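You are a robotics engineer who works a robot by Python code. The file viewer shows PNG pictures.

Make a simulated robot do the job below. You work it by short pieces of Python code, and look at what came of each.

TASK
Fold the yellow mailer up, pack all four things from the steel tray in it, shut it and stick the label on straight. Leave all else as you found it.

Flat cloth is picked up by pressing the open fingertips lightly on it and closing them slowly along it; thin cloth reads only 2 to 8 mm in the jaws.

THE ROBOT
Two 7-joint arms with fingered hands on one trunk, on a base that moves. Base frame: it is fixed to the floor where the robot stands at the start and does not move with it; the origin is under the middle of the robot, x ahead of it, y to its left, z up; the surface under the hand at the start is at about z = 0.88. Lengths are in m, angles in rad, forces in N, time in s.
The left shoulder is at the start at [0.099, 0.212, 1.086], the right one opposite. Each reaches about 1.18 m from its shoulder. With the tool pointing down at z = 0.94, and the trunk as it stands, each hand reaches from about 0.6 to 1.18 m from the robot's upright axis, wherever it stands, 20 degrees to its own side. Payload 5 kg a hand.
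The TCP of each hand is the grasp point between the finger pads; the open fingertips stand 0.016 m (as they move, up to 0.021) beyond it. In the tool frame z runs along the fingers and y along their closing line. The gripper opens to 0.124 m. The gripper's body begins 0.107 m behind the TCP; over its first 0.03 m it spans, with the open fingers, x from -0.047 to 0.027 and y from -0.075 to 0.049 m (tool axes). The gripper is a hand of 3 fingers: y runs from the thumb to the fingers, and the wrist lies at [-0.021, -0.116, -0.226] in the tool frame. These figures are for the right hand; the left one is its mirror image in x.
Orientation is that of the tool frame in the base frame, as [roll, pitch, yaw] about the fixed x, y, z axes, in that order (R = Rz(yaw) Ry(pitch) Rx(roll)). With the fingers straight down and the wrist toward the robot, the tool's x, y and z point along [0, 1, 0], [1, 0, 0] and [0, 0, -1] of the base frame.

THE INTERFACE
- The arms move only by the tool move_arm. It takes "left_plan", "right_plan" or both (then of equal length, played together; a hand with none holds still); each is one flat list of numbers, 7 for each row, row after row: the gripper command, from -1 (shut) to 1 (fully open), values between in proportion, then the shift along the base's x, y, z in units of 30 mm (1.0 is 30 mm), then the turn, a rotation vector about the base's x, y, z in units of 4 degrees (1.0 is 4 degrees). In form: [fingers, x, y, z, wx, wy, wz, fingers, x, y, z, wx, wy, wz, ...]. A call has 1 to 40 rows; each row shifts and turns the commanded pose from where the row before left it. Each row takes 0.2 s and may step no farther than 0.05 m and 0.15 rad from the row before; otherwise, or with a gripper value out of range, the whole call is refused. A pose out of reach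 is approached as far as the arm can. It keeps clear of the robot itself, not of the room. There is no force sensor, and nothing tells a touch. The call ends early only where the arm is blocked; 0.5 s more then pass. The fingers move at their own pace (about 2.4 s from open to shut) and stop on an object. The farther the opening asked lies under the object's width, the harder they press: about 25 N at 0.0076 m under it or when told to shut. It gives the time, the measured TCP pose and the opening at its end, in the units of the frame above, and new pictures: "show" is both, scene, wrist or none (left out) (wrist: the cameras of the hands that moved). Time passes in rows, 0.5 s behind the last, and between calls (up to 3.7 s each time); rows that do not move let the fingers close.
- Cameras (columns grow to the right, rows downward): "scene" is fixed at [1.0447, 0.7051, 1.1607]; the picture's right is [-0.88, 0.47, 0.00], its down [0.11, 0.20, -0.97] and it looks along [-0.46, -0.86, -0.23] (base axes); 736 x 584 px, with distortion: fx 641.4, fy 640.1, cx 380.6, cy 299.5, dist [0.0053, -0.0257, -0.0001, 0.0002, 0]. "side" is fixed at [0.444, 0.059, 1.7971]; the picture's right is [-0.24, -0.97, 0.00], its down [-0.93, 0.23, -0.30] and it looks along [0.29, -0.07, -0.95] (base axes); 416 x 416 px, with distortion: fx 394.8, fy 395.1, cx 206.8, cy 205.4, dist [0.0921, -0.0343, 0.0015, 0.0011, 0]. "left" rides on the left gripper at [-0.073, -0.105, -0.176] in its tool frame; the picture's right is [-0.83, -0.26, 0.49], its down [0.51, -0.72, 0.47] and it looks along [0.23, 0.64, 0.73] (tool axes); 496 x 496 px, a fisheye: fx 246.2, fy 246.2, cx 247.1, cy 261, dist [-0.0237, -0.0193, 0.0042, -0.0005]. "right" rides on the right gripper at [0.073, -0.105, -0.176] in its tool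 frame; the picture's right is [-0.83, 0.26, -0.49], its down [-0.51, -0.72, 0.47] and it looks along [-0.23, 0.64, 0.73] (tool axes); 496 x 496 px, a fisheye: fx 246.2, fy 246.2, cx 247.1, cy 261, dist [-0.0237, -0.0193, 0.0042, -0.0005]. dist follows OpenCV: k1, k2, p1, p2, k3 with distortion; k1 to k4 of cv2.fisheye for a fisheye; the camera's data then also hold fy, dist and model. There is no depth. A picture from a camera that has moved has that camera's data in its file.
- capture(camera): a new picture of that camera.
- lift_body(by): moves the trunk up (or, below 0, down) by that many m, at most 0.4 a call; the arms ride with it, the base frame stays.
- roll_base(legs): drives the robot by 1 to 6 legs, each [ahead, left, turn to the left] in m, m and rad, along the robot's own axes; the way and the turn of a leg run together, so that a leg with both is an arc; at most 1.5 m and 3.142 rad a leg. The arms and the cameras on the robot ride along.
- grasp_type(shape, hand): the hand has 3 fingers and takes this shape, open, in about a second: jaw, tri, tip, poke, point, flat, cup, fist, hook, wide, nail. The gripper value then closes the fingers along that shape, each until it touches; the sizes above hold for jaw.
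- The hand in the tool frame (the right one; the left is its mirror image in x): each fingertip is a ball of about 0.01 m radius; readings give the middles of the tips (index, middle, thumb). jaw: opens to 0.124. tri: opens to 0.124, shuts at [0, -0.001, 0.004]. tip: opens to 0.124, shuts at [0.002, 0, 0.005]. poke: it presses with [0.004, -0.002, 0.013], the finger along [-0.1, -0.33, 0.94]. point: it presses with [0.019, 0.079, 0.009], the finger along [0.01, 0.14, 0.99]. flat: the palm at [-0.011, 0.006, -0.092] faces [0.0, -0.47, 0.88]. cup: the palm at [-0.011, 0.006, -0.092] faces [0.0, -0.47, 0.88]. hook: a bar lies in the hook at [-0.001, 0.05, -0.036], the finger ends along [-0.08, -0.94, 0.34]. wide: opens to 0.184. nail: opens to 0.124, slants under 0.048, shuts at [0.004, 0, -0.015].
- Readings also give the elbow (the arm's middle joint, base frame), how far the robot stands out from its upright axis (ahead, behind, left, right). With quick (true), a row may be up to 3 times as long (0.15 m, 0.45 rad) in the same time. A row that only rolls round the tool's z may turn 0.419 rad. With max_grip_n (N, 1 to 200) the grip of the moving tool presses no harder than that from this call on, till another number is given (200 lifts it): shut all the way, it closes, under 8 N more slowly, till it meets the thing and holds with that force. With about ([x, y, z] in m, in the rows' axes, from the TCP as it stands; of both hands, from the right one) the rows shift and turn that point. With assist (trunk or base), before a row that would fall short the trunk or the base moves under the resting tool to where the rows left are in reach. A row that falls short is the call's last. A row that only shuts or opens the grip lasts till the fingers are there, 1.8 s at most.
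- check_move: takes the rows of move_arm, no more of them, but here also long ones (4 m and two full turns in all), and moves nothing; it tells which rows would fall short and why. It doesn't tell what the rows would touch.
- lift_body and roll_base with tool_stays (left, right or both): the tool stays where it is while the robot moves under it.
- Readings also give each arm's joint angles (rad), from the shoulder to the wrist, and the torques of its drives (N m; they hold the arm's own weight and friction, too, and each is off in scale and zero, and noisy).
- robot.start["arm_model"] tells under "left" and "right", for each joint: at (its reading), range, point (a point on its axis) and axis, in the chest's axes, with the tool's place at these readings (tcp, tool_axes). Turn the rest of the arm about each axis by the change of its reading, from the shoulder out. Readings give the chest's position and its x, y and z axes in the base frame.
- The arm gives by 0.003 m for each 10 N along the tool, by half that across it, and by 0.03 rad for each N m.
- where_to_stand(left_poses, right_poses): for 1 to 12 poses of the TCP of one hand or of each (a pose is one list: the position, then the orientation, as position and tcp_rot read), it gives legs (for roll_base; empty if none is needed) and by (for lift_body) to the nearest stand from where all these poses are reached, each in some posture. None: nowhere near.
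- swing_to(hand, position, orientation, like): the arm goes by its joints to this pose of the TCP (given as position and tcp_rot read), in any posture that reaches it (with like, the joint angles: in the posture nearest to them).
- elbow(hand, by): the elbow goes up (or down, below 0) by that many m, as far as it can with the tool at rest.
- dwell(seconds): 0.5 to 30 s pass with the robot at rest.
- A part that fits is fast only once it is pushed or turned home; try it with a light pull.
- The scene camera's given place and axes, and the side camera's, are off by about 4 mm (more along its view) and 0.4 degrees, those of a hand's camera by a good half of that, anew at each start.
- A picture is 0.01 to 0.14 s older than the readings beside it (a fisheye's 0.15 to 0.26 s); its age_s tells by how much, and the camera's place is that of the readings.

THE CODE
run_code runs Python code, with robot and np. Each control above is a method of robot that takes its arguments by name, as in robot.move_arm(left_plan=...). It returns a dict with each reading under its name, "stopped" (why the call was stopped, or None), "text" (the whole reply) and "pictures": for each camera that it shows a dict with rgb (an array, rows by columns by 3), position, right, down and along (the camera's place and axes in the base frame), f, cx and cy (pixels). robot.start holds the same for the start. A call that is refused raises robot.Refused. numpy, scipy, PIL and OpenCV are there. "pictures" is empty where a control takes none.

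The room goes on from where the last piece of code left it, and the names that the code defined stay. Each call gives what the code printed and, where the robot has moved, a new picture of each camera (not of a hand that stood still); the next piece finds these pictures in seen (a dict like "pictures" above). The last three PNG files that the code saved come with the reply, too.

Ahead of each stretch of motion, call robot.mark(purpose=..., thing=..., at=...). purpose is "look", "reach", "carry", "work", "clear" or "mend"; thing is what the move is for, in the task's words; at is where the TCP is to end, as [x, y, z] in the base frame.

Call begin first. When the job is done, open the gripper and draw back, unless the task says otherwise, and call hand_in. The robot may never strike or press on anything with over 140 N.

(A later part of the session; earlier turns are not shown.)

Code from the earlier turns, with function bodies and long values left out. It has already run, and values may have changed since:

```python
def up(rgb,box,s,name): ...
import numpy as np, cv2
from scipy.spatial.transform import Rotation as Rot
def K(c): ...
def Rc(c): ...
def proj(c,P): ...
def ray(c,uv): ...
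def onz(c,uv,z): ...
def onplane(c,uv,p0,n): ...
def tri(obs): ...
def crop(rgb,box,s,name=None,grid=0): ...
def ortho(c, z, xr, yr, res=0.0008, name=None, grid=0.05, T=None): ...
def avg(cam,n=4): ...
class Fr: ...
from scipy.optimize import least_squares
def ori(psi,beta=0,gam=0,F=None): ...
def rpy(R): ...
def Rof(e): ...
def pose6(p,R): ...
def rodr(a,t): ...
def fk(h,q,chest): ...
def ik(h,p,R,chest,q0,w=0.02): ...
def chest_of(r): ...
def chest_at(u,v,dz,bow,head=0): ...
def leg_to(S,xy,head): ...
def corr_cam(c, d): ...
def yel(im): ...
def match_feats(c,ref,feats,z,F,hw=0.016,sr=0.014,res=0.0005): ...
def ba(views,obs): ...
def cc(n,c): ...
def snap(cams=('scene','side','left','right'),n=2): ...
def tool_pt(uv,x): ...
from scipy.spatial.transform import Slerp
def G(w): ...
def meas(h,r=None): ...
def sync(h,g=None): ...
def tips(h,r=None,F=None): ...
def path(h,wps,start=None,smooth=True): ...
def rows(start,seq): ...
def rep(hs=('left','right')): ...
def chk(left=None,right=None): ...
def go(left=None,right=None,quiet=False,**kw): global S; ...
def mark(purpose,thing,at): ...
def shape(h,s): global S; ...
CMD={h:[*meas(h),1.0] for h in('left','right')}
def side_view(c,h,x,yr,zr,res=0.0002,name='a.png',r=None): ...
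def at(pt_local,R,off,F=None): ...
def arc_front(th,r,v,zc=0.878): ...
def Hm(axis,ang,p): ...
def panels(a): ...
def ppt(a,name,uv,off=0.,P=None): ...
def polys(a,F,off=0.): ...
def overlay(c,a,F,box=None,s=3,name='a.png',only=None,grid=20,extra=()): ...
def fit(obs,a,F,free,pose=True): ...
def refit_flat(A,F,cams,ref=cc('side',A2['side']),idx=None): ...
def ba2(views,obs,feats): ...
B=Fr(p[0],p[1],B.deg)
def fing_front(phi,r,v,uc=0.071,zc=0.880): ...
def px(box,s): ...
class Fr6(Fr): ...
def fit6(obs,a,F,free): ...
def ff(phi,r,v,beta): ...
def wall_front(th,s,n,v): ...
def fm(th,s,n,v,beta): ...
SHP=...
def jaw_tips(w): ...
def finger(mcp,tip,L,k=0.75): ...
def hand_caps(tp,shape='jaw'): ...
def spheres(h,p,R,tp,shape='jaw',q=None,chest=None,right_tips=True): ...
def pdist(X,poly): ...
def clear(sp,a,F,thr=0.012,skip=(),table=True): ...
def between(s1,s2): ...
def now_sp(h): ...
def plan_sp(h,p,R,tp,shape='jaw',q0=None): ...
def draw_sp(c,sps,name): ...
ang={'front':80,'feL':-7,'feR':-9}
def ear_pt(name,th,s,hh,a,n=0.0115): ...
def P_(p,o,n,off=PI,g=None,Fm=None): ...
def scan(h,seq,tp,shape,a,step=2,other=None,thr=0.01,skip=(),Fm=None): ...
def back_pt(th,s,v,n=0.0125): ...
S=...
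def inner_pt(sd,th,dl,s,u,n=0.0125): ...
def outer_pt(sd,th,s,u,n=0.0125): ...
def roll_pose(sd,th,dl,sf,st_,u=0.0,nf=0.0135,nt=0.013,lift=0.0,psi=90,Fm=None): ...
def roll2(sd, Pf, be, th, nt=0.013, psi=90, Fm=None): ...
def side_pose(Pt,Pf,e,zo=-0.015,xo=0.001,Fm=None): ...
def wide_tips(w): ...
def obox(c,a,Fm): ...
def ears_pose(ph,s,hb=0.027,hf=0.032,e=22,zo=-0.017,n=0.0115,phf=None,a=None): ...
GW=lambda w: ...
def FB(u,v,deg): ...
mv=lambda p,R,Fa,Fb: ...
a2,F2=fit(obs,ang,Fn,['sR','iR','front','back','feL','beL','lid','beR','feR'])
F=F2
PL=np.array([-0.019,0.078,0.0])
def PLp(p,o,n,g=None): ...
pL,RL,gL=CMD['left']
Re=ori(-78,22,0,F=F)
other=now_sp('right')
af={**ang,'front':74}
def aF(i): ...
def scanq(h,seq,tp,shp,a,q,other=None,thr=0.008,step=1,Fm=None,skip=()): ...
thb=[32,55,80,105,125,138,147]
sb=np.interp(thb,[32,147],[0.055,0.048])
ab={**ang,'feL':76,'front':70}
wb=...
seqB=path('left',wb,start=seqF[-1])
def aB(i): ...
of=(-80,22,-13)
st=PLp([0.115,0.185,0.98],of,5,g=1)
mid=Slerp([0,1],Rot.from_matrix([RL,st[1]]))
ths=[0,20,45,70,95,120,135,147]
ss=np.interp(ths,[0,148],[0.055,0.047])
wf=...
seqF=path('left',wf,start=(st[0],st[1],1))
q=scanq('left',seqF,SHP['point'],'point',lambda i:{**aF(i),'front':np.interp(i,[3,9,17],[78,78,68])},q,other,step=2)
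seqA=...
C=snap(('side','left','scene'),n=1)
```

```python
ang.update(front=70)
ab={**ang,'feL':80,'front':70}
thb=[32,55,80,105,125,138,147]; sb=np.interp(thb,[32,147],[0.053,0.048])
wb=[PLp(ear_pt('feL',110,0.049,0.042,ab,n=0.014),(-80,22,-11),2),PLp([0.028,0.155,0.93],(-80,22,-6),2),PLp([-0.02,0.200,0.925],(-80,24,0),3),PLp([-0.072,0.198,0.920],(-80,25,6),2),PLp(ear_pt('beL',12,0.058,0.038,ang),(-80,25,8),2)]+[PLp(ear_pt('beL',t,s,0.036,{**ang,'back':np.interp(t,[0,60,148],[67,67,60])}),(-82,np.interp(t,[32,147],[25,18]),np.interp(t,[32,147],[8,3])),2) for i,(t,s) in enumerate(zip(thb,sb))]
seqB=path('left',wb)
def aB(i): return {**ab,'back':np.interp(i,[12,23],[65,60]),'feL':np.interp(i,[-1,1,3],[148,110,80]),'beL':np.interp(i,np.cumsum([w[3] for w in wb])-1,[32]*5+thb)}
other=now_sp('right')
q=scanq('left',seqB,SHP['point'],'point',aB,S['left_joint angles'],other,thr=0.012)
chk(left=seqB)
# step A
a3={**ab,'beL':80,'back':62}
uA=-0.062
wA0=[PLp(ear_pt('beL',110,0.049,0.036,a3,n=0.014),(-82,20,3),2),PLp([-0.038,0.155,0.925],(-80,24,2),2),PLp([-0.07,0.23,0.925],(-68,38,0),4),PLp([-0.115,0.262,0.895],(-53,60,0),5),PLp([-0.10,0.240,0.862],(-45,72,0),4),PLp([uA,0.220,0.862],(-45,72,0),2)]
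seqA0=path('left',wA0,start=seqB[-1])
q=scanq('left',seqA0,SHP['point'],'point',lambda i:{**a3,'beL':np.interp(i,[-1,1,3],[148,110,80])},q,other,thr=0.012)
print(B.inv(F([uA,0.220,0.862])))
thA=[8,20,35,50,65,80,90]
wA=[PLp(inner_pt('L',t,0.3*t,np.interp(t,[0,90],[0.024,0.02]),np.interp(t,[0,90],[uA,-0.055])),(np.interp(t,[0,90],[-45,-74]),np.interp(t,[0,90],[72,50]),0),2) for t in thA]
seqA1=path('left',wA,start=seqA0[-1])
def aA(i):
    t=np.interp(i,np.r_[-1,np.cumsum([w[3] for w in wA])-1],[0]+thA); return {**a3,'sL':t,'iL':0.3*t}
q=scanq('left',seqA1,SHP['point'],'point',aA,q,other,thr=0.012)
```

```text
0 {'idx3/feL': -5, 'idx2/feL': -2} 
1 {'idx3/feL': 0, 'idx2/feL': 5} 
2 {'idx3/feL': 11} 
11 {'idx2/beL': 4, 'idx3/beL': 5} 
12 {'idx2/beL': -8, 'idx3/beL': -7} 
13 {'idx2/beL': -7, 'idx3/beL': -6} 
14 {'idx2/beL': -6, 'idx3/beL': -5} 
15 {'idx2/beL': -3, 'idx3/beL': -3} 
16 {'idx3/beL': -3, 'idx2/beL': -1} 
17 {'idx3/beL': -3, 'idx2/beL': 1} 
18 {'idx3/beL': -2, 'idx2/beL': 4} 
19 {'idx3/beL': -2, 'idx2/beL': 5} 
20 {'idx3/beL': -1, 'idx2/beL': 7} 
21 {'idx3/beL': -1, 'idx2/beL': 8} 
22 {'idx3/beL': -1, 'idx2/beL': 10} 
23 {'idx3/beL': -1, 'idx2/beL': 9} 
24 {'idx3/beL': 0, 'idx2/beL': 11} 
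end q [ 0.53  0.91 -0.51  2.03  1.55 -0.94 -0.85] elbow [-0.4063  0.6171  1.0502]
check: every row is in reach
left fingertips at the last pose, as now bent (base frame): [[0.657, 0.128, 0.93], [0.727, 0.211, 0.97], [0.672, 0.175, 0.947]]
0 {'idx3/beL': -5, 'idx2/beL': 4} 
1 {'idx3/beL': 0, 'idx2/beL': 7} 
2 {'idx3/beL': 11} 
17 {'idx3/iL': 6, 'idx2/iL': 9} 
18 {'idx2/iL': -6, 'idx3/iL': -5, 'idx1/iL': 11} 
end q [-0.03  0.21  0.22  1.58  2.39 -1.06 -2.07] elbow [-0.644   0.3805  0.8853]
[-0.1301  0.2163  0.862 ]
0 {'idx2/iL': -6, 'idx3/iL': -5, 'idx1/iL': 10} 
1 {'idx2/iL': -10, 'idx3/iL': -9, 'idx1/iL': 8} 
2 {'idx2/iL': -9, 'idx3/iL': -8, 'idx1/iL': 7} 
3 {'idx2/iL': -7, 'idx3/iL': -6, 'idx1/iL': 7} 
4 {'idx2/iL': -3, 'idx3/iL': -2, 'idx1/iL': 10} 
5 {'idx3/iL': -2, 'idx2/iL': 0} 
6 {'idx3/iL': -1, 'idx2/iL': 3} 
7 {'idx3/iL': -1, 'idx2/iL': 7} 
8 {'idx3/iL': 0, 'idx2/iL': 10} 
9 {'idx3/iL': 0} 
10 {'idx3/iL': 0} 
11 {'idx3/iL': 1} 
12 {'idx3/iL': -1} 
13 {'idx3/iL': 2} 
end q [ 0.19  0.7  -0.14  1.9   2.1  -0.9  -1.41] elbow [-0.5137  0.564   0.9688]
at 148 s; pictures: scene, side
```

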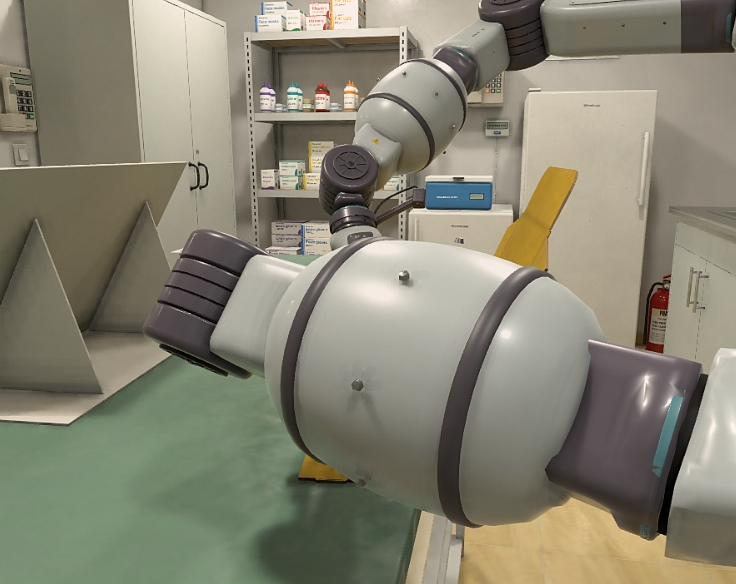

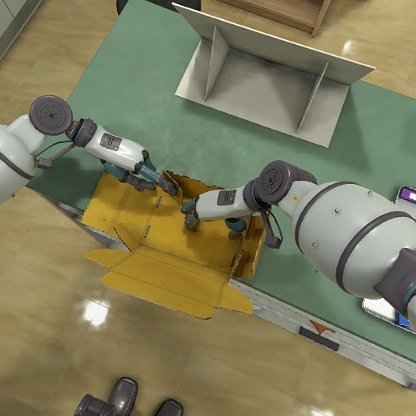

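```python
wA0=[PLp(ear_pt('beL',110,0.049,0.036,a3,n=0.014),(-82,20,3),2),PLp([-0.038,0.155,0.925],(-80,24,2),2),PLp([-0.07,0.23,0.925],(-68,38,0),4),PLp([-0.115,0.260,0.893],(-54,60,0),5),PLp([-0.10,0.240,0.856],(-46,74,0),4)]
seqA0=path('left',wA0,start=seqB[-1])
rows(CMD['left'],seqB+seqA0)
chk(left=seqB+seqA0)
mark('work','left back ear of the mailer',seqB[-1][0])
go(left=seqB,quiet=True)
c1=snap(('side',),n=1)['side']
overlay(c1,{**ab,'beL':147,'back':60},F,box=(70,130,290,330),s=4,name='a.png')
mark('reach','left side wall of the mailer',seqA0[-1][0])
go(left=seqA0); rep(('right',))
print(tips('left',F=F))
ang.update(a3)
C=snap(('side','left','scene'),n=2)
overlay(C['side'],ang,F,box=(60,130,290,330),s=5,name='b.png')
overlay(C['left'],ang,F,box=(100,60,480,400),s=3,name='c.png');
```

```text
check: every row is in reach
left fingertips at the last pose, as now bent (base frame): [[0.712, 0.287, 0.856], [0.726, 0.382, 0.791], [0.699, 0.327, 0.825]]
t 157.7
left tcp [-0.175   0.2598  0.7801] err mm [-0.8 -0.8 -0.9] rot [-0.   0.2  0.2] w 0.1189 point
   tips [[-0.1702, 0.232, 0.8557], [-0.2182, 0.314, 0.7902], [-0.2057, 0.2551, 0.8245]] tool [[-0.0185, 0.0785, -0.0004], [0.014, -0.0092, -0.068], [-0.0234, 0.0369, -0.0321]]
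   q [-0.094, 0.265, 0.197, 1.567, 2.508, -1.117, -2.145] tq [2.67, 14.69, 6.19, 15.91, 1.34, -0.54, 0.28]
right tcp [-0.0294 -0.0324  0.8991] err mm [2.  2.5 6.7] rot [ 0.4 -0.7  0.3] w 0.0729 jaw
   tips [[-0.0471, 0.0116, 0.8967], [-0.0237, 0.0163, 0.8939], [-0.0221, -0.0788, 0.8939]] tool [[0.0089, 0.0464, 0.0049], [-0.0151, 0.0468, 0.0039], [0.0004, -0.0471, 0.0043]]
   q [1.953, 0.522, -2.25, 1.569, -0.56, 0.738, 1.817] tq [37.72, 1.92, 11.27, -1.67, -1.08, -1.17, -0.36]
[[-0.1003  0.2398  0.8557]
 [-0.1394  0.3264  0.7902]
 [-0.1332  0.2665  0.8245]]
at 158 s; pictures: scene, left, side, a.png, b.png, c.png
```

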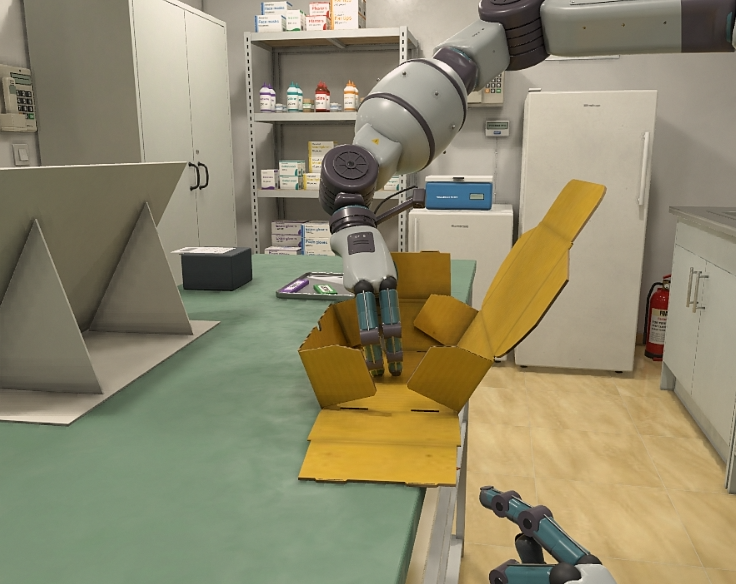

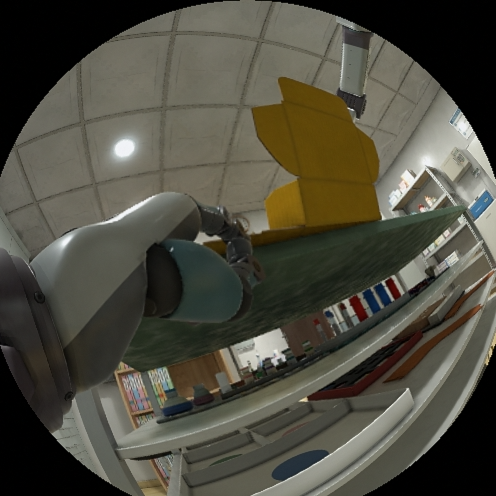

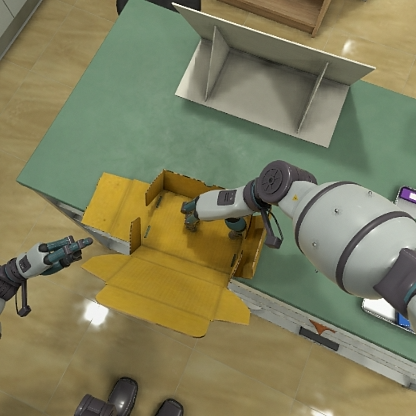

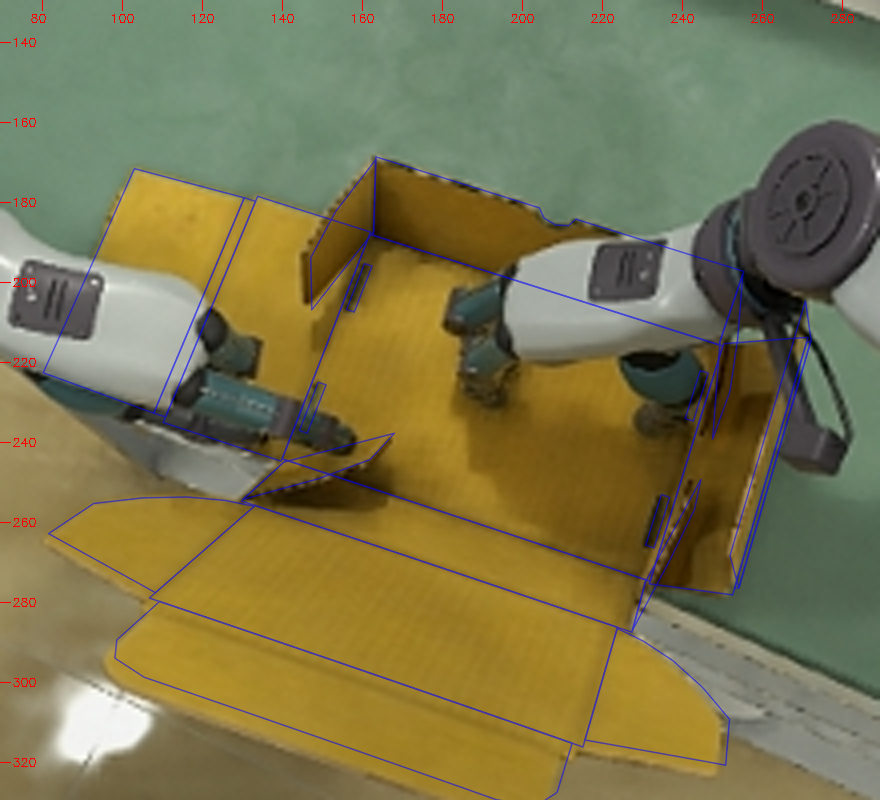

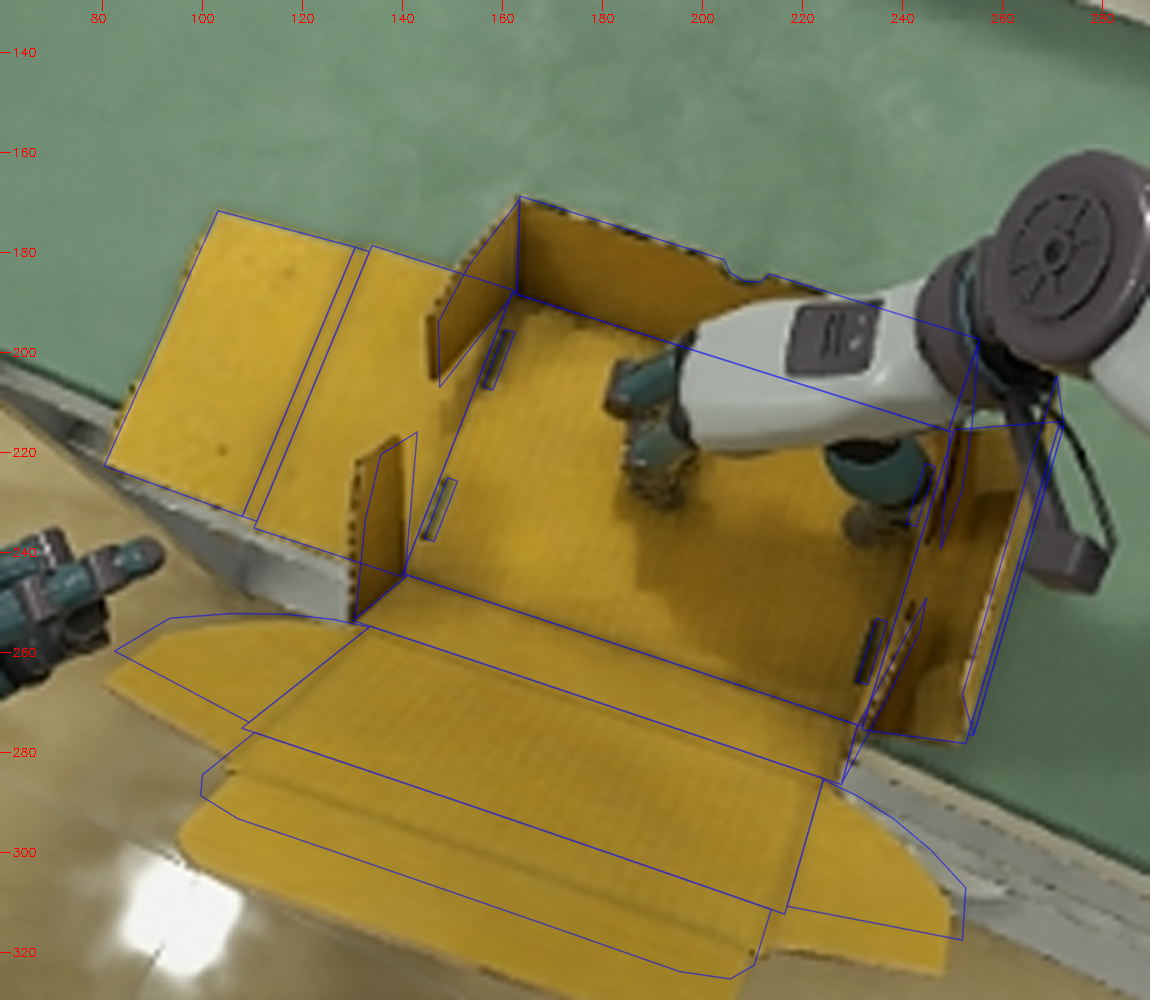

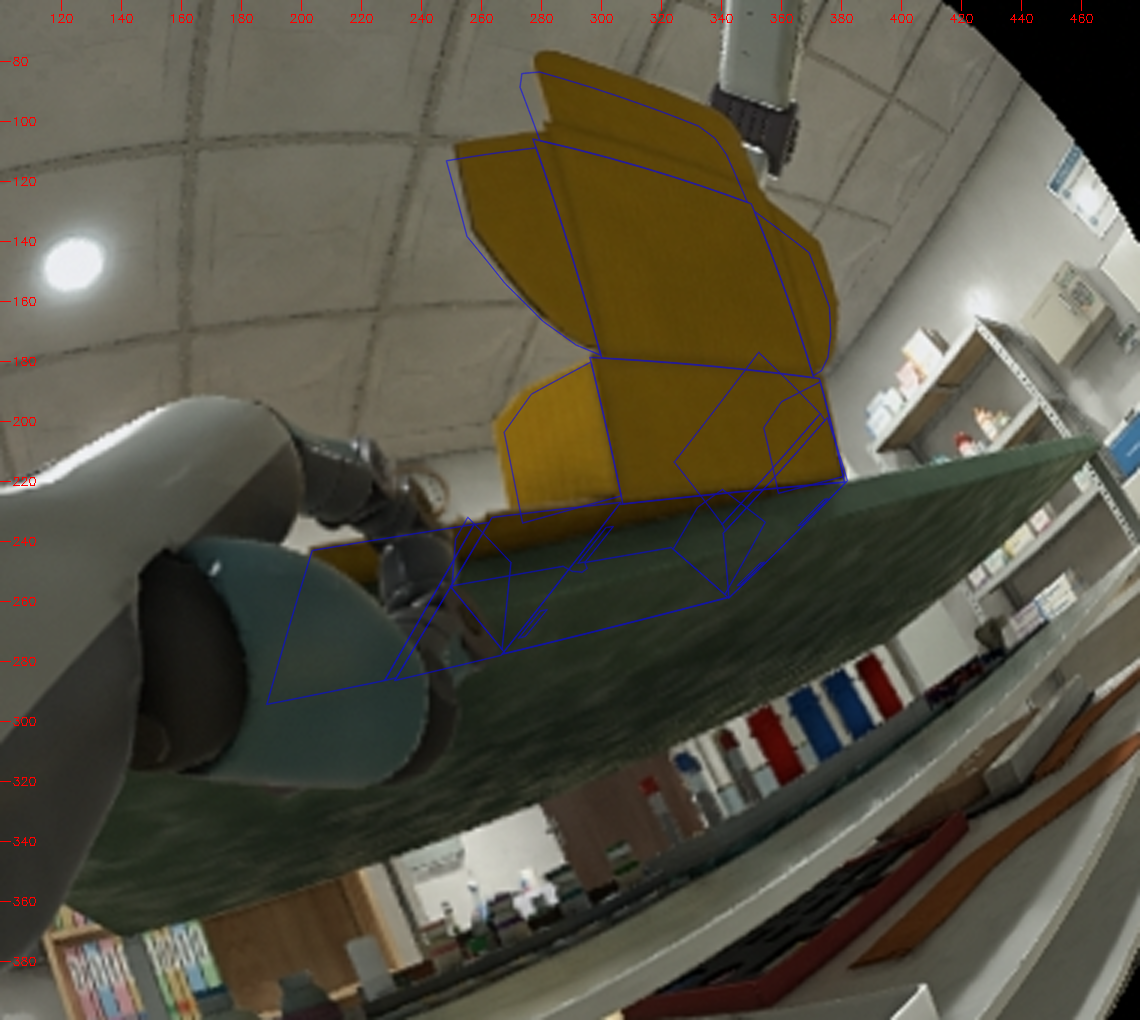

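```python
pT,RT=meas('left'); cl=dict(C['left']); Rl=Rc(cl)@RT
ct={**cl,'position':RT.T@(np.array(cl['position'])-pT),'right':Rl[0],'down':Rl[1],'along':Rl[2]}
print(ct['position'])
def tp_(pix,x): return onplane(ct,np.array(pix,float),[x,0,0],[1,0,0]).round(4)
p4=px((160,200),4); p3=px((120,160),3)
print('full: hub',tp_(p4(450,765),-0.0115),'MP',tp_(p4(270,665),0.0),'tipball',tp_(p4(462,900),0.0),proj(ct,[0.0008,-0.1028,-0.0183]),p4(462,900))
print('y-.076: hub',tp_(p3(455,675),-0.0115),'MP',tp_(p3(285,610),0.0),proj(ct,[-0.0004,-0.0762,-0.0014]))
pb=px((60,130),5)
obs=[(C['side'],'base',(0.0395,0.1075),pb(493,360)),(C['side'],'base',(-0.0395,0.1075),pb(437,508)),(C['side'],'base',(-0.0395,-0.1075),pb(867,652)),(C['side'],'iL',(-0.0695,0.267),pb(106,464)),(C['side'],'iL',(0.0685,0.267),pb(219,211)),
(C['side'],'front',(0.147,0.111),pb(520,196)),(C['side'],'back',(-0.1495,0.111),pb(351,626)),(C['side'],'dL',(-0.263,0.167),pb(106,683)),(C['side'],'dR',(-0.263,-0.167),pb(944,973)),(C['side'],'feL',(0.078,0.181),pb(435,379)),(C['side'],'beL',(-0.078,0.181),pb(398,436)),
(C['scene'],'front',(0.147,0.111),np.array([298.5,349])),(C['scene'],'feL',(0.078,0.181),np.array([375.,395.])),(C['scene'],'beL',(-0.078,0.181),np.array([407.5,387.5])),(C['scene'],'back',(-0.1495,0.111),np.array([492.5,362.])),(C['scene'],'beR',(-0.078,-0.181),np.array([413.,324.]))]
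a2,F2=fit(obs,ang,F,['front','back','feL','beL','lid','beR'])
overlay(C['scene'],a2,F2,box=(270,160,630,510),s=3,name='a.png');
```

```text
[-0.0723 -0.1017 -0.1743]
full: hub [-0.0115 -0.0756 -0.0238] MP [ 0.     -0.0564 -0.0511] tipball [ 0.     -0.0983 -0.0096] [270.7918 432.0865] [275.125 424.625]
y-.076: hub [-0.0115 -0.071  -0.0217] MP [ 0.     -0.0566 -0.0637] [271.4211 397.0632]
res [ 1.2 -0.4  0.5 -0.1  0.5  0.1 -0.5 -0.5  0.1 -0.8 -0.1  0.2 -0.7  0.8 -0.5 -0.7  0.2  0.6 -1.3  0.4 -2.5 -0.9 -0.3 -0.7  0.5 -0.4 -2.  -1.1  2.5 -3.5 -1.1
  0.2]
{'front': np.float64(71.2), 'back': np.float64(57.5), 'feL': np.float64(75.0), 'beL': np.float64(69.3), 'lid': np.float64(2.4), 'beR': np.float64(97.2)} pose in B [-0.0456  0.0043  0.    ] 5.57
at 158 s; pictures: a.png
```

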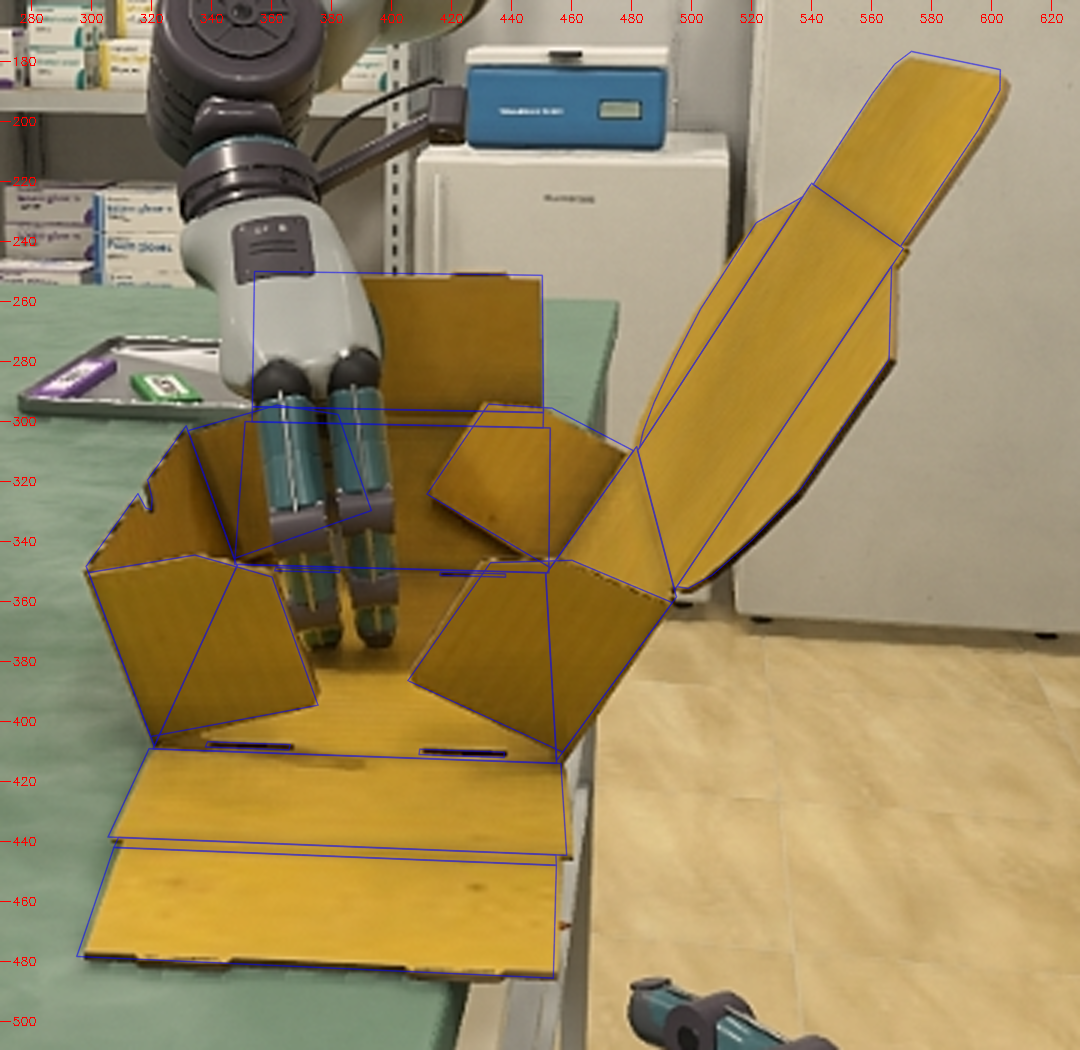

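```python
F=F2; ang.update(a2); ang.update(beR=82)
cr=snap(('right',),n=3)['right']
overlay(cr,{**ang,'beR':80,'feR':80},F,box=(40,230,400,450),s=3,name='a.png',only=('beR','feR','back','front','base','slotRa','slotRb'))
overlay(C['side'],{**ang,'beR':80,'feR':80},F,box=(215,195,285,295),s=10,name='b.png',only=('beR','feR','back','front','base','slotRa','slotRb'))
crop(C['side']['rgb'],(215,195,285,295),10,'c.png',10);
```

```text
at 158 s; pictures: a.png, b.png, c.png
```

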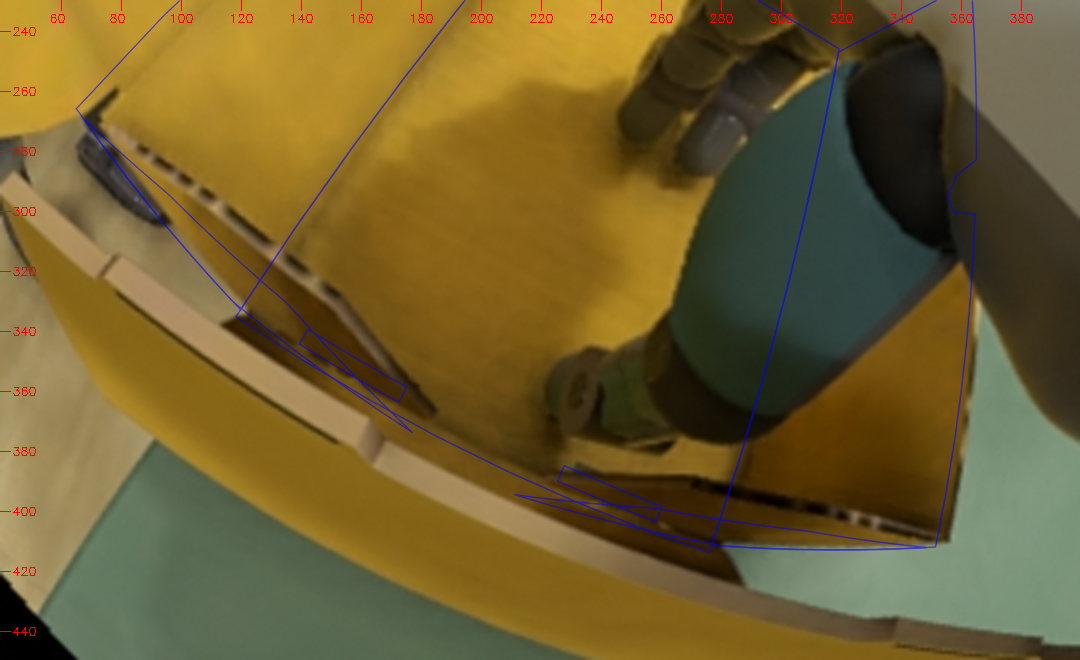

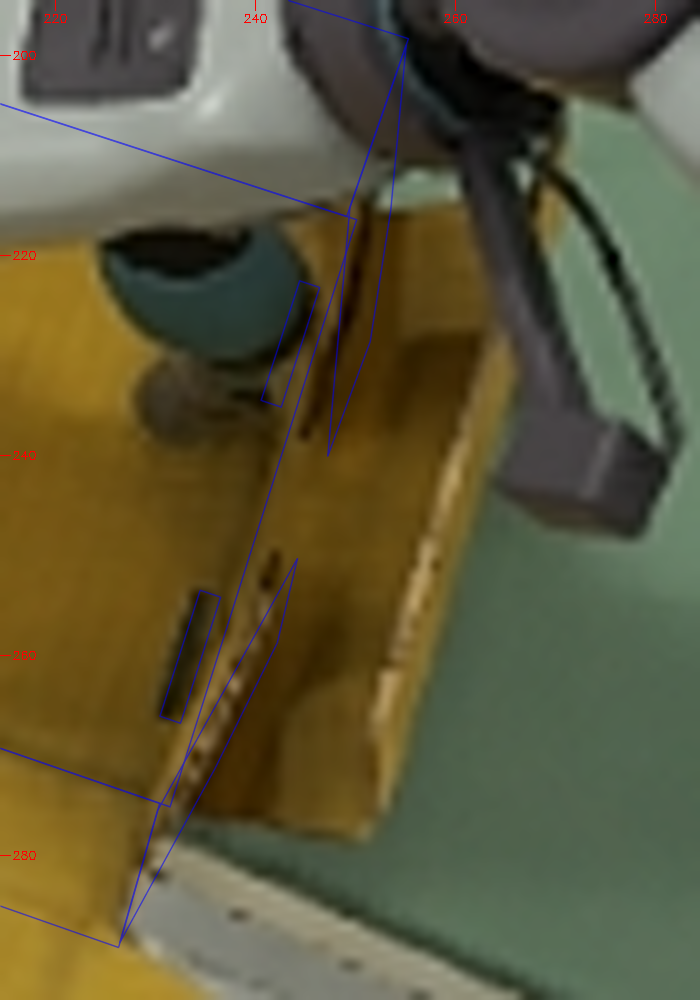

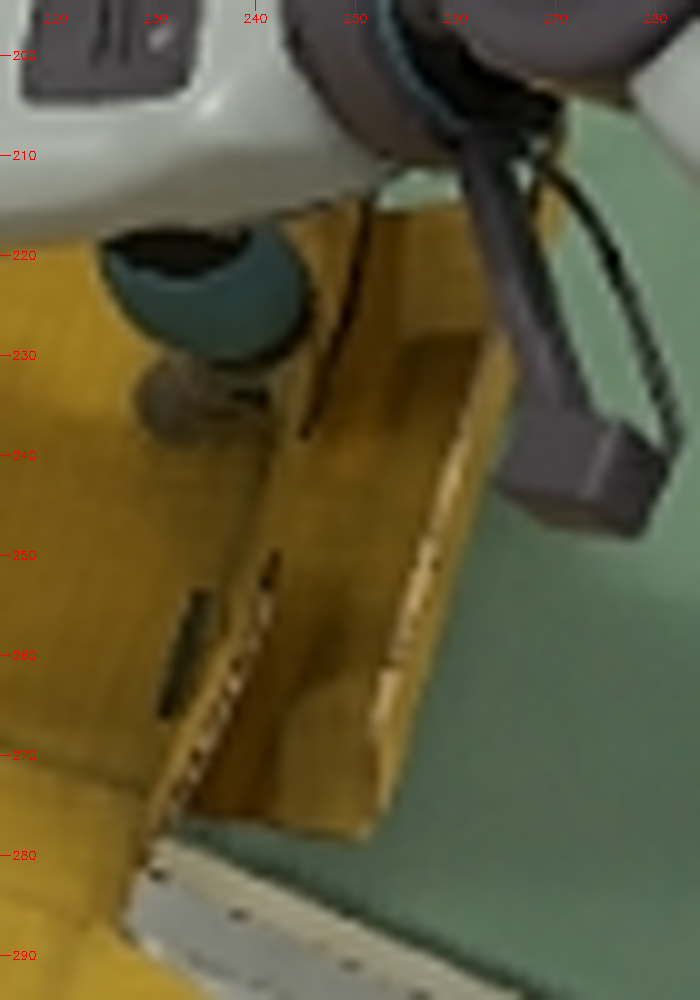

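```python
ang.update(beR=85,feR=84,sR=55,iR=46)
def wide_geo(w):
    yt=-(w/2+0.0115); zt=np.interp(-yt,[0.06,0.076,0.086,0.095,0.1028],[0.003,-0.0014,-0.0055,-0.012,-0.0183]); spl=np.radians(np.interp(-yt,[0.076,0.1028],[1,58]))
    tip=np.array([0,yt,zt]); ip=tip+0.026*np.array([0,np.sin(spl),-np.cos(spl)]); mp=np.array([0,-0.059,-0.064])
    yf=w/2+0.009; zf=np.interp(yf,[0.0626,0.072,0.0858,0.0989],[0.0056,0.004,-0.0103,-0.0173])
    return tip,ip,mp,np.array([0.009,yf,zf]),np.array([-0.016,yf,zf])
_hc=hand_caps
def hand_caps(tp,shape='jaw'):
    C_=_hc(tp,shape)
    if shape=='wide' and tp[2][1]<-0.07:
        tip,ip,mp,_,_=wide_geo(2*(-tp[2][1]-0.0115)); t=np.array(tp[2]); ip=ip+t-tip
        C_=[c for c in C_ if not c[0].startswith('th')]+[('th1',np.array([0.003,-0.03,-0.118]),mp,0.018),('th2',mp,ip,0.013),('th3',ip,t,0.0105)]
    return C_
def wtips(w): g=wide_geo(w); return [g[3],g[4],g[0]]
def sq_pose(Pf,yaw,w,zt,e=22):
    # Pf: middle between the two finger tips; zt: height of the thumb tip
    g=wide_geo(w); m=np.array([-1,1,1.]); f=(g[3]+g[4])/2*m; t=g[0]*m
    def Rr(r): return ori(yaw,0,-(90-e),F=F)@Rot.from_euler('z',r,degrees=True).as_matrix()
    r=least_squares(lambda r:(Rr(r[0])@(t-f))[2]+Pf[2]-zt,[0.]).x[0]; R=Rr(r)
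    return F(np.array(Pf))-R@f,R,GW(w+0.003)
def wall_for(sp,key,pref,panels_):
    X,nm=sp; sel=np.array([n.startswith(pref) for n in nm]); X=X[sel]
    for t in np.arange(55,110,0.5):
        P=polys({**ang,key:t},F)
        if min((pdist(X[:,:3],P[k])-X[:,3]-0.0013).min() for k in panels_)>0 and t>=ang[key]-0.1: return t
tests={'front in':([0.104,0.103,0.9075],-9,0.172,0.909),'pull':([0.0865,0.102,0.9075],-9,0.172,0.909),'thumb in':([0.0858,0.102,0.9075],-4,0.170,0.908),'close1':([0.0858,0.102,0.9075],-4,0.161,0.910),'close2':([0.0858,0.102,0.9075],-4,0.153,0.911)}
for k,v in tests.items():
    p,R,g=sq_pose(*v); sp=spheres('left',p,R,wtips(v[2]),'wide'); t=F.inv(np.array(wtips(v[2]))*[-1,1,1]@R.T+p)
    fb=wall_for(sp,'back',('th',),('back',)); ff=wall_for(sp,'front',('idx','mid'),('front',))
    print(k,'tips',t.round(4).tolist(),'back',fb,'front',ff,clear(sp,{**ang,'back':fb,'front':ff},F,thr=0.006))
```

```text
front in tips [[0.1032, 0.0984, 0.9191], [0.1048, 0.1076, 0.8959], [-0.0864, 0.1312, 0.909]] back 57.5 front 71.5 {'idx3/front': 4, 'th3/beL': 6}
pull tips [[0.0857, 0.0974, 0.9191], [0.0873, 0.1066, 0.8959], [-0.1039, 0.1302, 0.909]] back 57.5 front 89.5 {'idx3/front': 0, 'mid3/front': 2, 'mid3/feL': 3, 'idx3/feL': 4}
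thumb in tips [[0.0853, 0.0973, 0.9191], [0.0863, 0.1067, 0.8959], [-0.1044, 0.1135, 0.908]] back 65.0 front 90.0 {'idx3/front': 0, 'th3/back': 0, 'th3/beL': 0, 'mid3/front': 1, 'th2/beL': 1, 'mid3/feL': 2, 'idx3/feL': 3, 'th2/back': 5, 'idx2/front': 6, 'idx2/feL': 6}
close1 tips [[0.0855, 0.0973, 0.9191], [0.0861, 0.1067, 0.8959], [-0.0955, 0.111, 0.91]] back 80.0 front 90.0 {'idx3/front': 0, 'th3/back': 0, 'th3/beL': 0, 'mid3/front': 1, 'mid3/feL': 2, 'th2/beL': 3, 'th2/back': 4, 'idx3/feL': 4}
close2 tips [[0.0856, 0.0973, 0.9191], [0.086, 0.1067, 0.8959], [-0.0876, 0.1094, 0.911]] back 92.0 front 90.0 {'idx3/front': 0, 'th3/back': 0, 'th3/beL': 0, 'mid3/front': 1, 'mid3/feL': 1, 'th2/beL': 4, 'th2/back': 5, 'idx3/feL': 5}
at 158 s; pictures: none, as the robot has not moved
```

```python
pL,RL,gL=CMD['left']
pre=sq_pose([0.106,0.150,0.912],-10,0.178,0.913)
print(F.inv(pre[0]),np.degrees(Rot.from_matrix(pre[1]@RL.T).magnitude()))
mid=Slerp([0,1],Rot.from_matrix([RL,pre[1]]))
print(F.inv(pL))
w=[PLp([-0.105,0.272,0.905],(-46,74,0),3)]
w[0]=(w[0][0],w[0][1],1,3)
w+=[(F([-0.085,0.285,0.885]),mid(0.3).as_matrix(),1,4),(F([-0.03,0.245,0.925]),mid(0.7).as_matrix(),1,5),(pre[0]+F.R@np.array([0,0.015,0.004]),pre[1],1,5)]
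seqT=path('left',w); rows(CMD['left'],seqT)
other=now_sp('right')
q=scanq('left',seqT,SHP['point'],'point',ang,S['left_joint angles'],other,thr=0.025)
print(clear(spheres('left',seqT[-1][0],seqT[-1][1],wtips(0.181),'wide'),ang,F,thr=0.02))
chk(left=seqT)
for b in (88,94): print(b,clear(other,{**ang,'back':b,'front':b},F,thr=0.03,skip=('base',),table=False))
```

```text
[0.0066 0.1508 0.9079] 85.18147108872856
[-0.1031  0.2675  0.781 ]
0 {'idx3/iL': 24} 
15 {'mid1/iL': 23, 'mid2/iL': 24} 
16 {'mid1/tL': 19, 'mid1/iL': 19, 'mid2/tL': 20, 'mid2/iL': 20, 'idx3/feL': 21, 'mid1/sL': 22, 'mid2/sL': 23, 'mid3/iL': 23, 'idx3/front': 24} 
end q [ 0.62  1.07 -0.85  1.82  2.41 -0.34 -0.21] elbow [-0.4078  0.6521  1.1105]
{}
check: every row is in reach
left fingertips at the last pose, as now bent (base frame): [[0.814, 0.108, 0.93], [0.803, 0.223, 0.925], [0.803, 0.157, 0.946]]
88 {'th2/feR': 9, 'th3/feR': 10, 'th1/feR': 14, 'palm/iR': 14, 'flange/iR': 16, 'th3/sR': 19, 'th2/beR': 20, 'th3/beR': 22, 'th2/sR': 23, 'th1/beR': 29}
94 {'th2/feR': 8, 'th3/feR': 10, 'th1/feR': 14, 'cam/dR': 14, 'palm/iR': 14, 'flange/iR': 16, 'th2/beR': 17, 'th3/beR': 19, 'th3/sR': 19, 'mid1/front': 23, 'th2/sR': 23, 'th1/front': 26, 'mid2/front': 28, 'th1/beR': 30}
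at 158 s; pictures: scene, side
```

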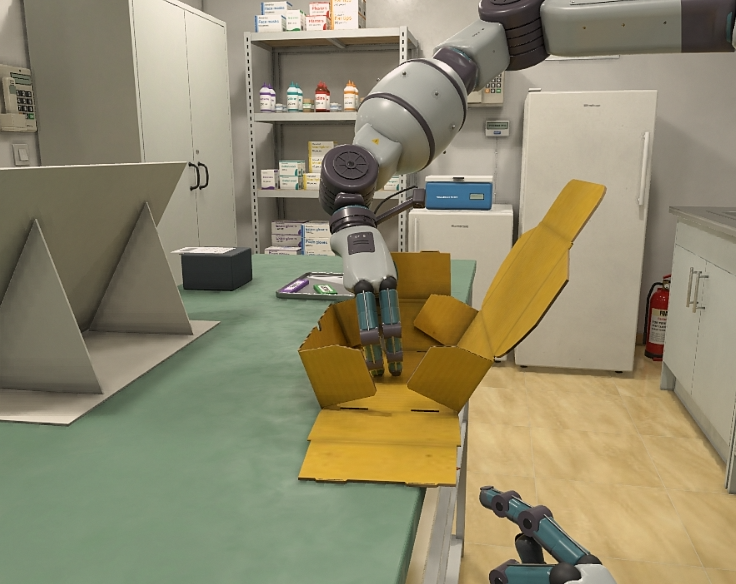

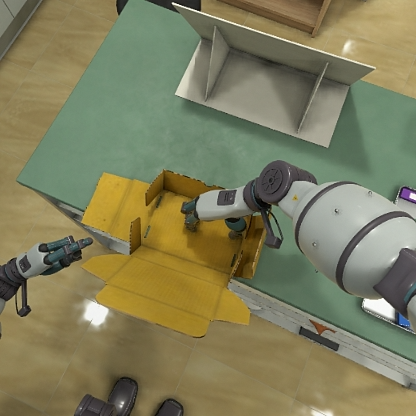

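```python
mark('reach','front and back walls of the mailer',seqT[-1][0])
go(left=seqT,quiet=True)
shape('left','wide')
s1=sq_pose([0.106,0.104,0.9085],-10,0.172,0.910); s2=sq_pose([0.0868,0.102,0.9085],-9,0.171,0.909); s3=sq_pose([0.0862,0.102,0.9085],-5.5,0.170,0.908)
seq=path('left',[s1+(4,),s2+(3,),s3+(2,)])
for i in (1,3): print(clear(spheres('left',seq[i][0],seq[i][1],wtips(0.174),'wide'),ang,F,thr=0.008))
mark('work','front and back walls of the mailer',s3[0])
go(left=seq); print(tips('left',F=F))
ang.update(front=89)
C=snap(('side','left','scene'),n=2)
overlay(C['side'],ang,F,box=(90,140,290,310),s=5,name='b.png')
overlay(C['left'],ang,F,box=(140,160,440,490),s=3,name='c.png');
```

```text
{}
{'idx3/front': 6}
t 165.6
left tcp [-0.0627  0.1013  0.9048] err mm [1.  1.5 0.1] rot [-0.2  0.1  0.1] w 0.1731 wide
   tips [[0.0332, 0.1103, 0.9193], [0.0341, 0.118, 0.8961], [-0.16, 0.1154, 0.9093]] tool [[-0.0086, 0.0961, -0.0136], [0.0158, 0.0966, -0.0121], [-0.0005, -0.0972, -0.0149]]
   q [0.73, 1.037, -1.054, 1.922, 2.164, -0.073, 0.058] tq [22.99, 22.06, 14.1, 10.5, -0.23, 0.45, -0.03]
[[ 0.0888  0.0979  0.9193]
 [ 0.0904  0.1054  0.8961]
 [-0.103   0.1217  0.9093]]
at 166 s; pictures: scene, left, side, b.png, c.png
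```

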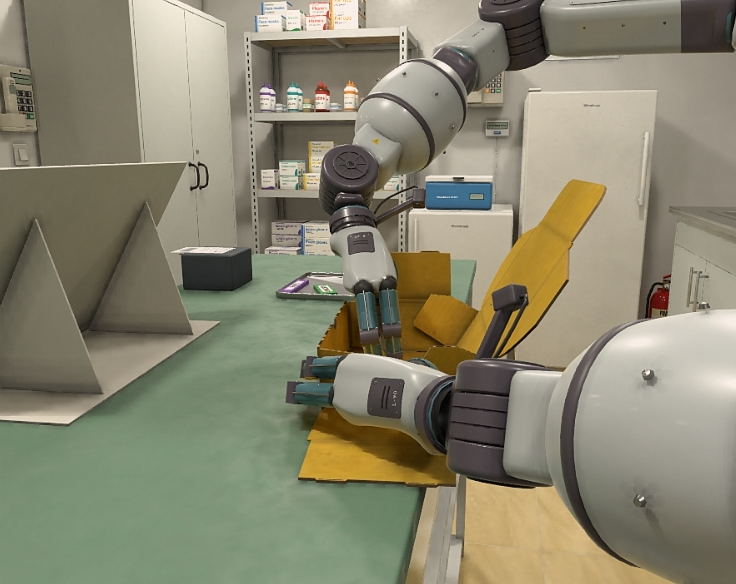

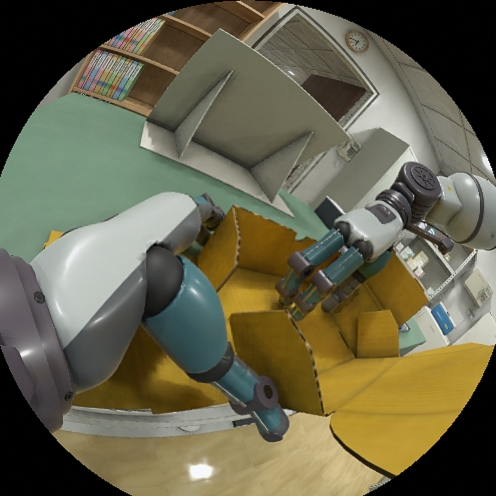

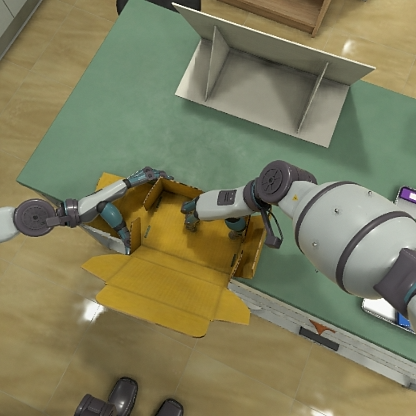

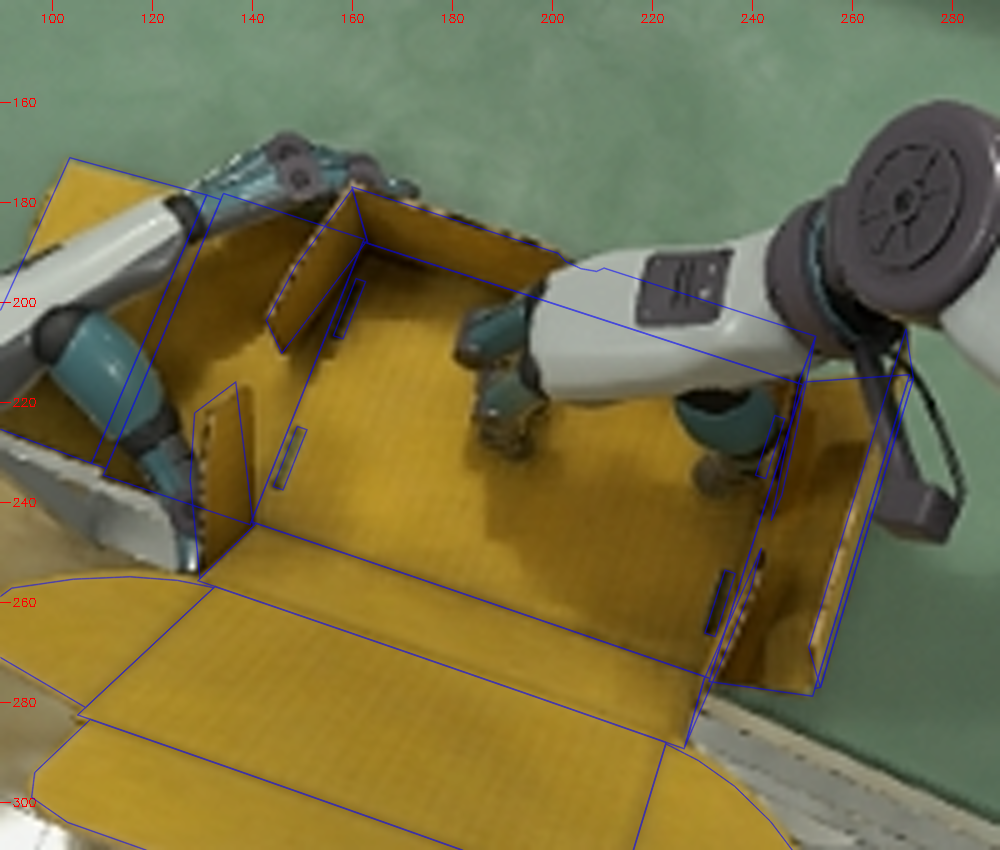

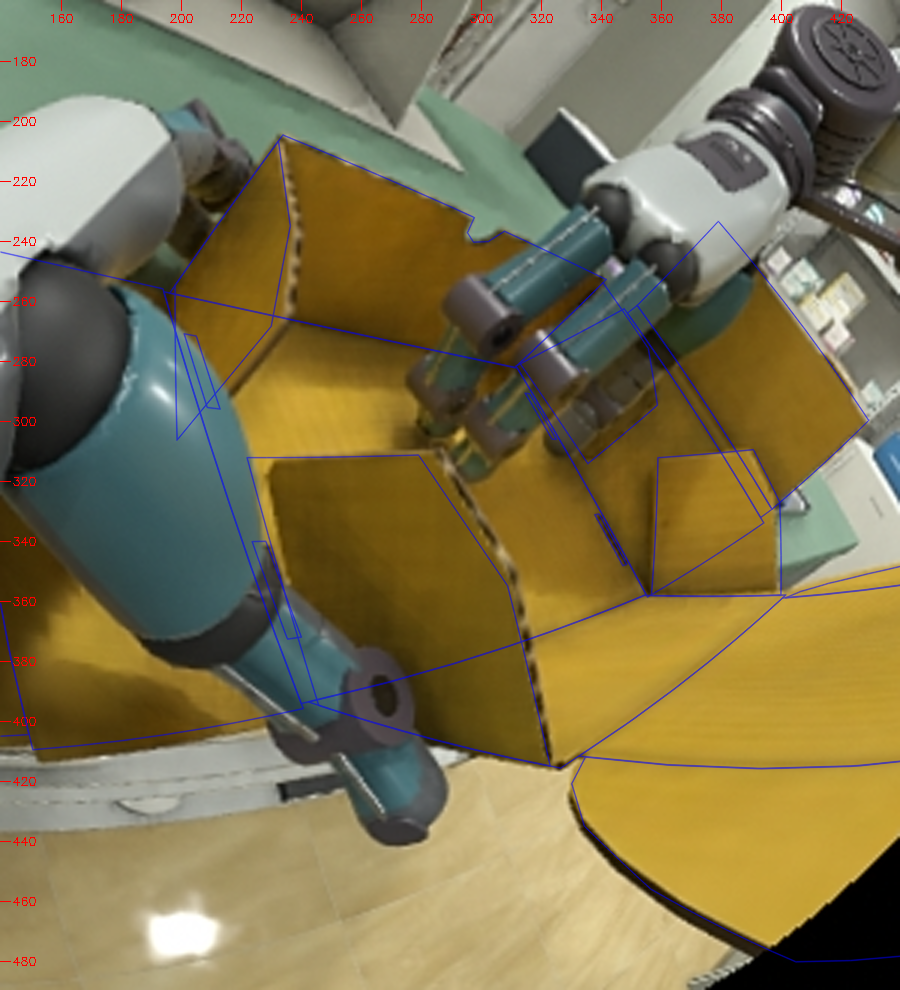

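```python
def wide_geo(w):
    yt=-(w/2+0.0107); zt=np.interp(-yt,[0.06,0.076,0.086,0.0972,0.1028],[0.003,-0.0014,-0.0065,-0.0149,-0.0183]); spl=np.radians(np.interp(-yt,[0.076,0.1028],[1,58]))
    tip=np.array([0,yt,zt]); ip=tip+0.026*np.array([0,np.sin(spl),-np.cos(spl)]); mp=np.array([0,-0.059,-0.064])
    yf=w/2+0.0098; zf=np.interp(yf,[0.0626,0.072,0.0858,0.0963,0.0989],[0.0056,0.004,-0.006,-0.013,-0.0173])
    return tip,ip,mp,np.array([0.009,yf,zf]),np.array([-0.016,yf,zf])
def sq2(Pf,yaw,w,zt): r=sq_pose(Pf,yaw,w,zt); return r[0],r[1],GW(w)
s4=sq2([0.0885,0.101,0.908],-5,0.165,0.910); s5=sq2([0.0885,0.101,0.908],-3,0.158,0.911)
for s,w in((s4,0.165),(s5,0.158)):
    sp=spheres('left',s[0],s[1],wtips(w),'wide'); print(F.inv(np.array(wtips(w))*[-1,1,1]@s[1].T+s[0]).round(4).tolist(),wall_for(sp,'back',('th',),('back',)))
seq=path('left',[s4+(2,),s5+(3,)])
go(left=seq); print(tips('left',F=F))
ang.update(front=89,back=85,feL=77,beL=75)
C=snap(('side','left','scene'),n=2)
overlay(C['scene'],ang,F,box=(270,120,600,450),s=3,name='a.png')
overlay(C['side'],ang,F,box=(90,140,290,310),s=5,name='b.png')
overlay(C['left'],ang,F,box=(140,160,440,490),s=3,name='c.png');
```

```text
[[0.088, 0.0963, 0.9196], [0.089, 0.1057, 0.8964], [-0.0962, 0.118, 0.91]] 68.0
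[[0.0882, 0.0963, 0.9196], [0.0888, 0.1057, 0.8964], [-0.0898, 0.1105, 0.911]] 87.5
t 167.2
left tcp [-0.0554  0.1004  0.9096] err mm [ 0.3 -0.4  1.7] rot [-0.2 -0.2 -0.5] w 0.1685 wide
   tips [[0.0349, 0.1095, 0.9218], [0.0373, 0.1192, 0.9006], [-0.1487, 0.1068, 0.9103]] tool [[-0.0085, 0.0906, -0.0098], [0.0148, 0.0932, -0.0109], [0.0022, -0.0931, -0.0094]]
   q [0.815, 1.054, -1.159, 1.932, 2.162, 0.002, 0.11] tq [24.49, 20.4, 16.35, 11.13, -0.11, 1.07, 0.19]
[[ 0.0904  0.0968  0.9218]
 [ 0.0937  0.1063  0.9006]
 [-0.0927  0.112   0.9103]]
at 167 s; pictures: scene, left, side, a.png, b.png, c.png
```

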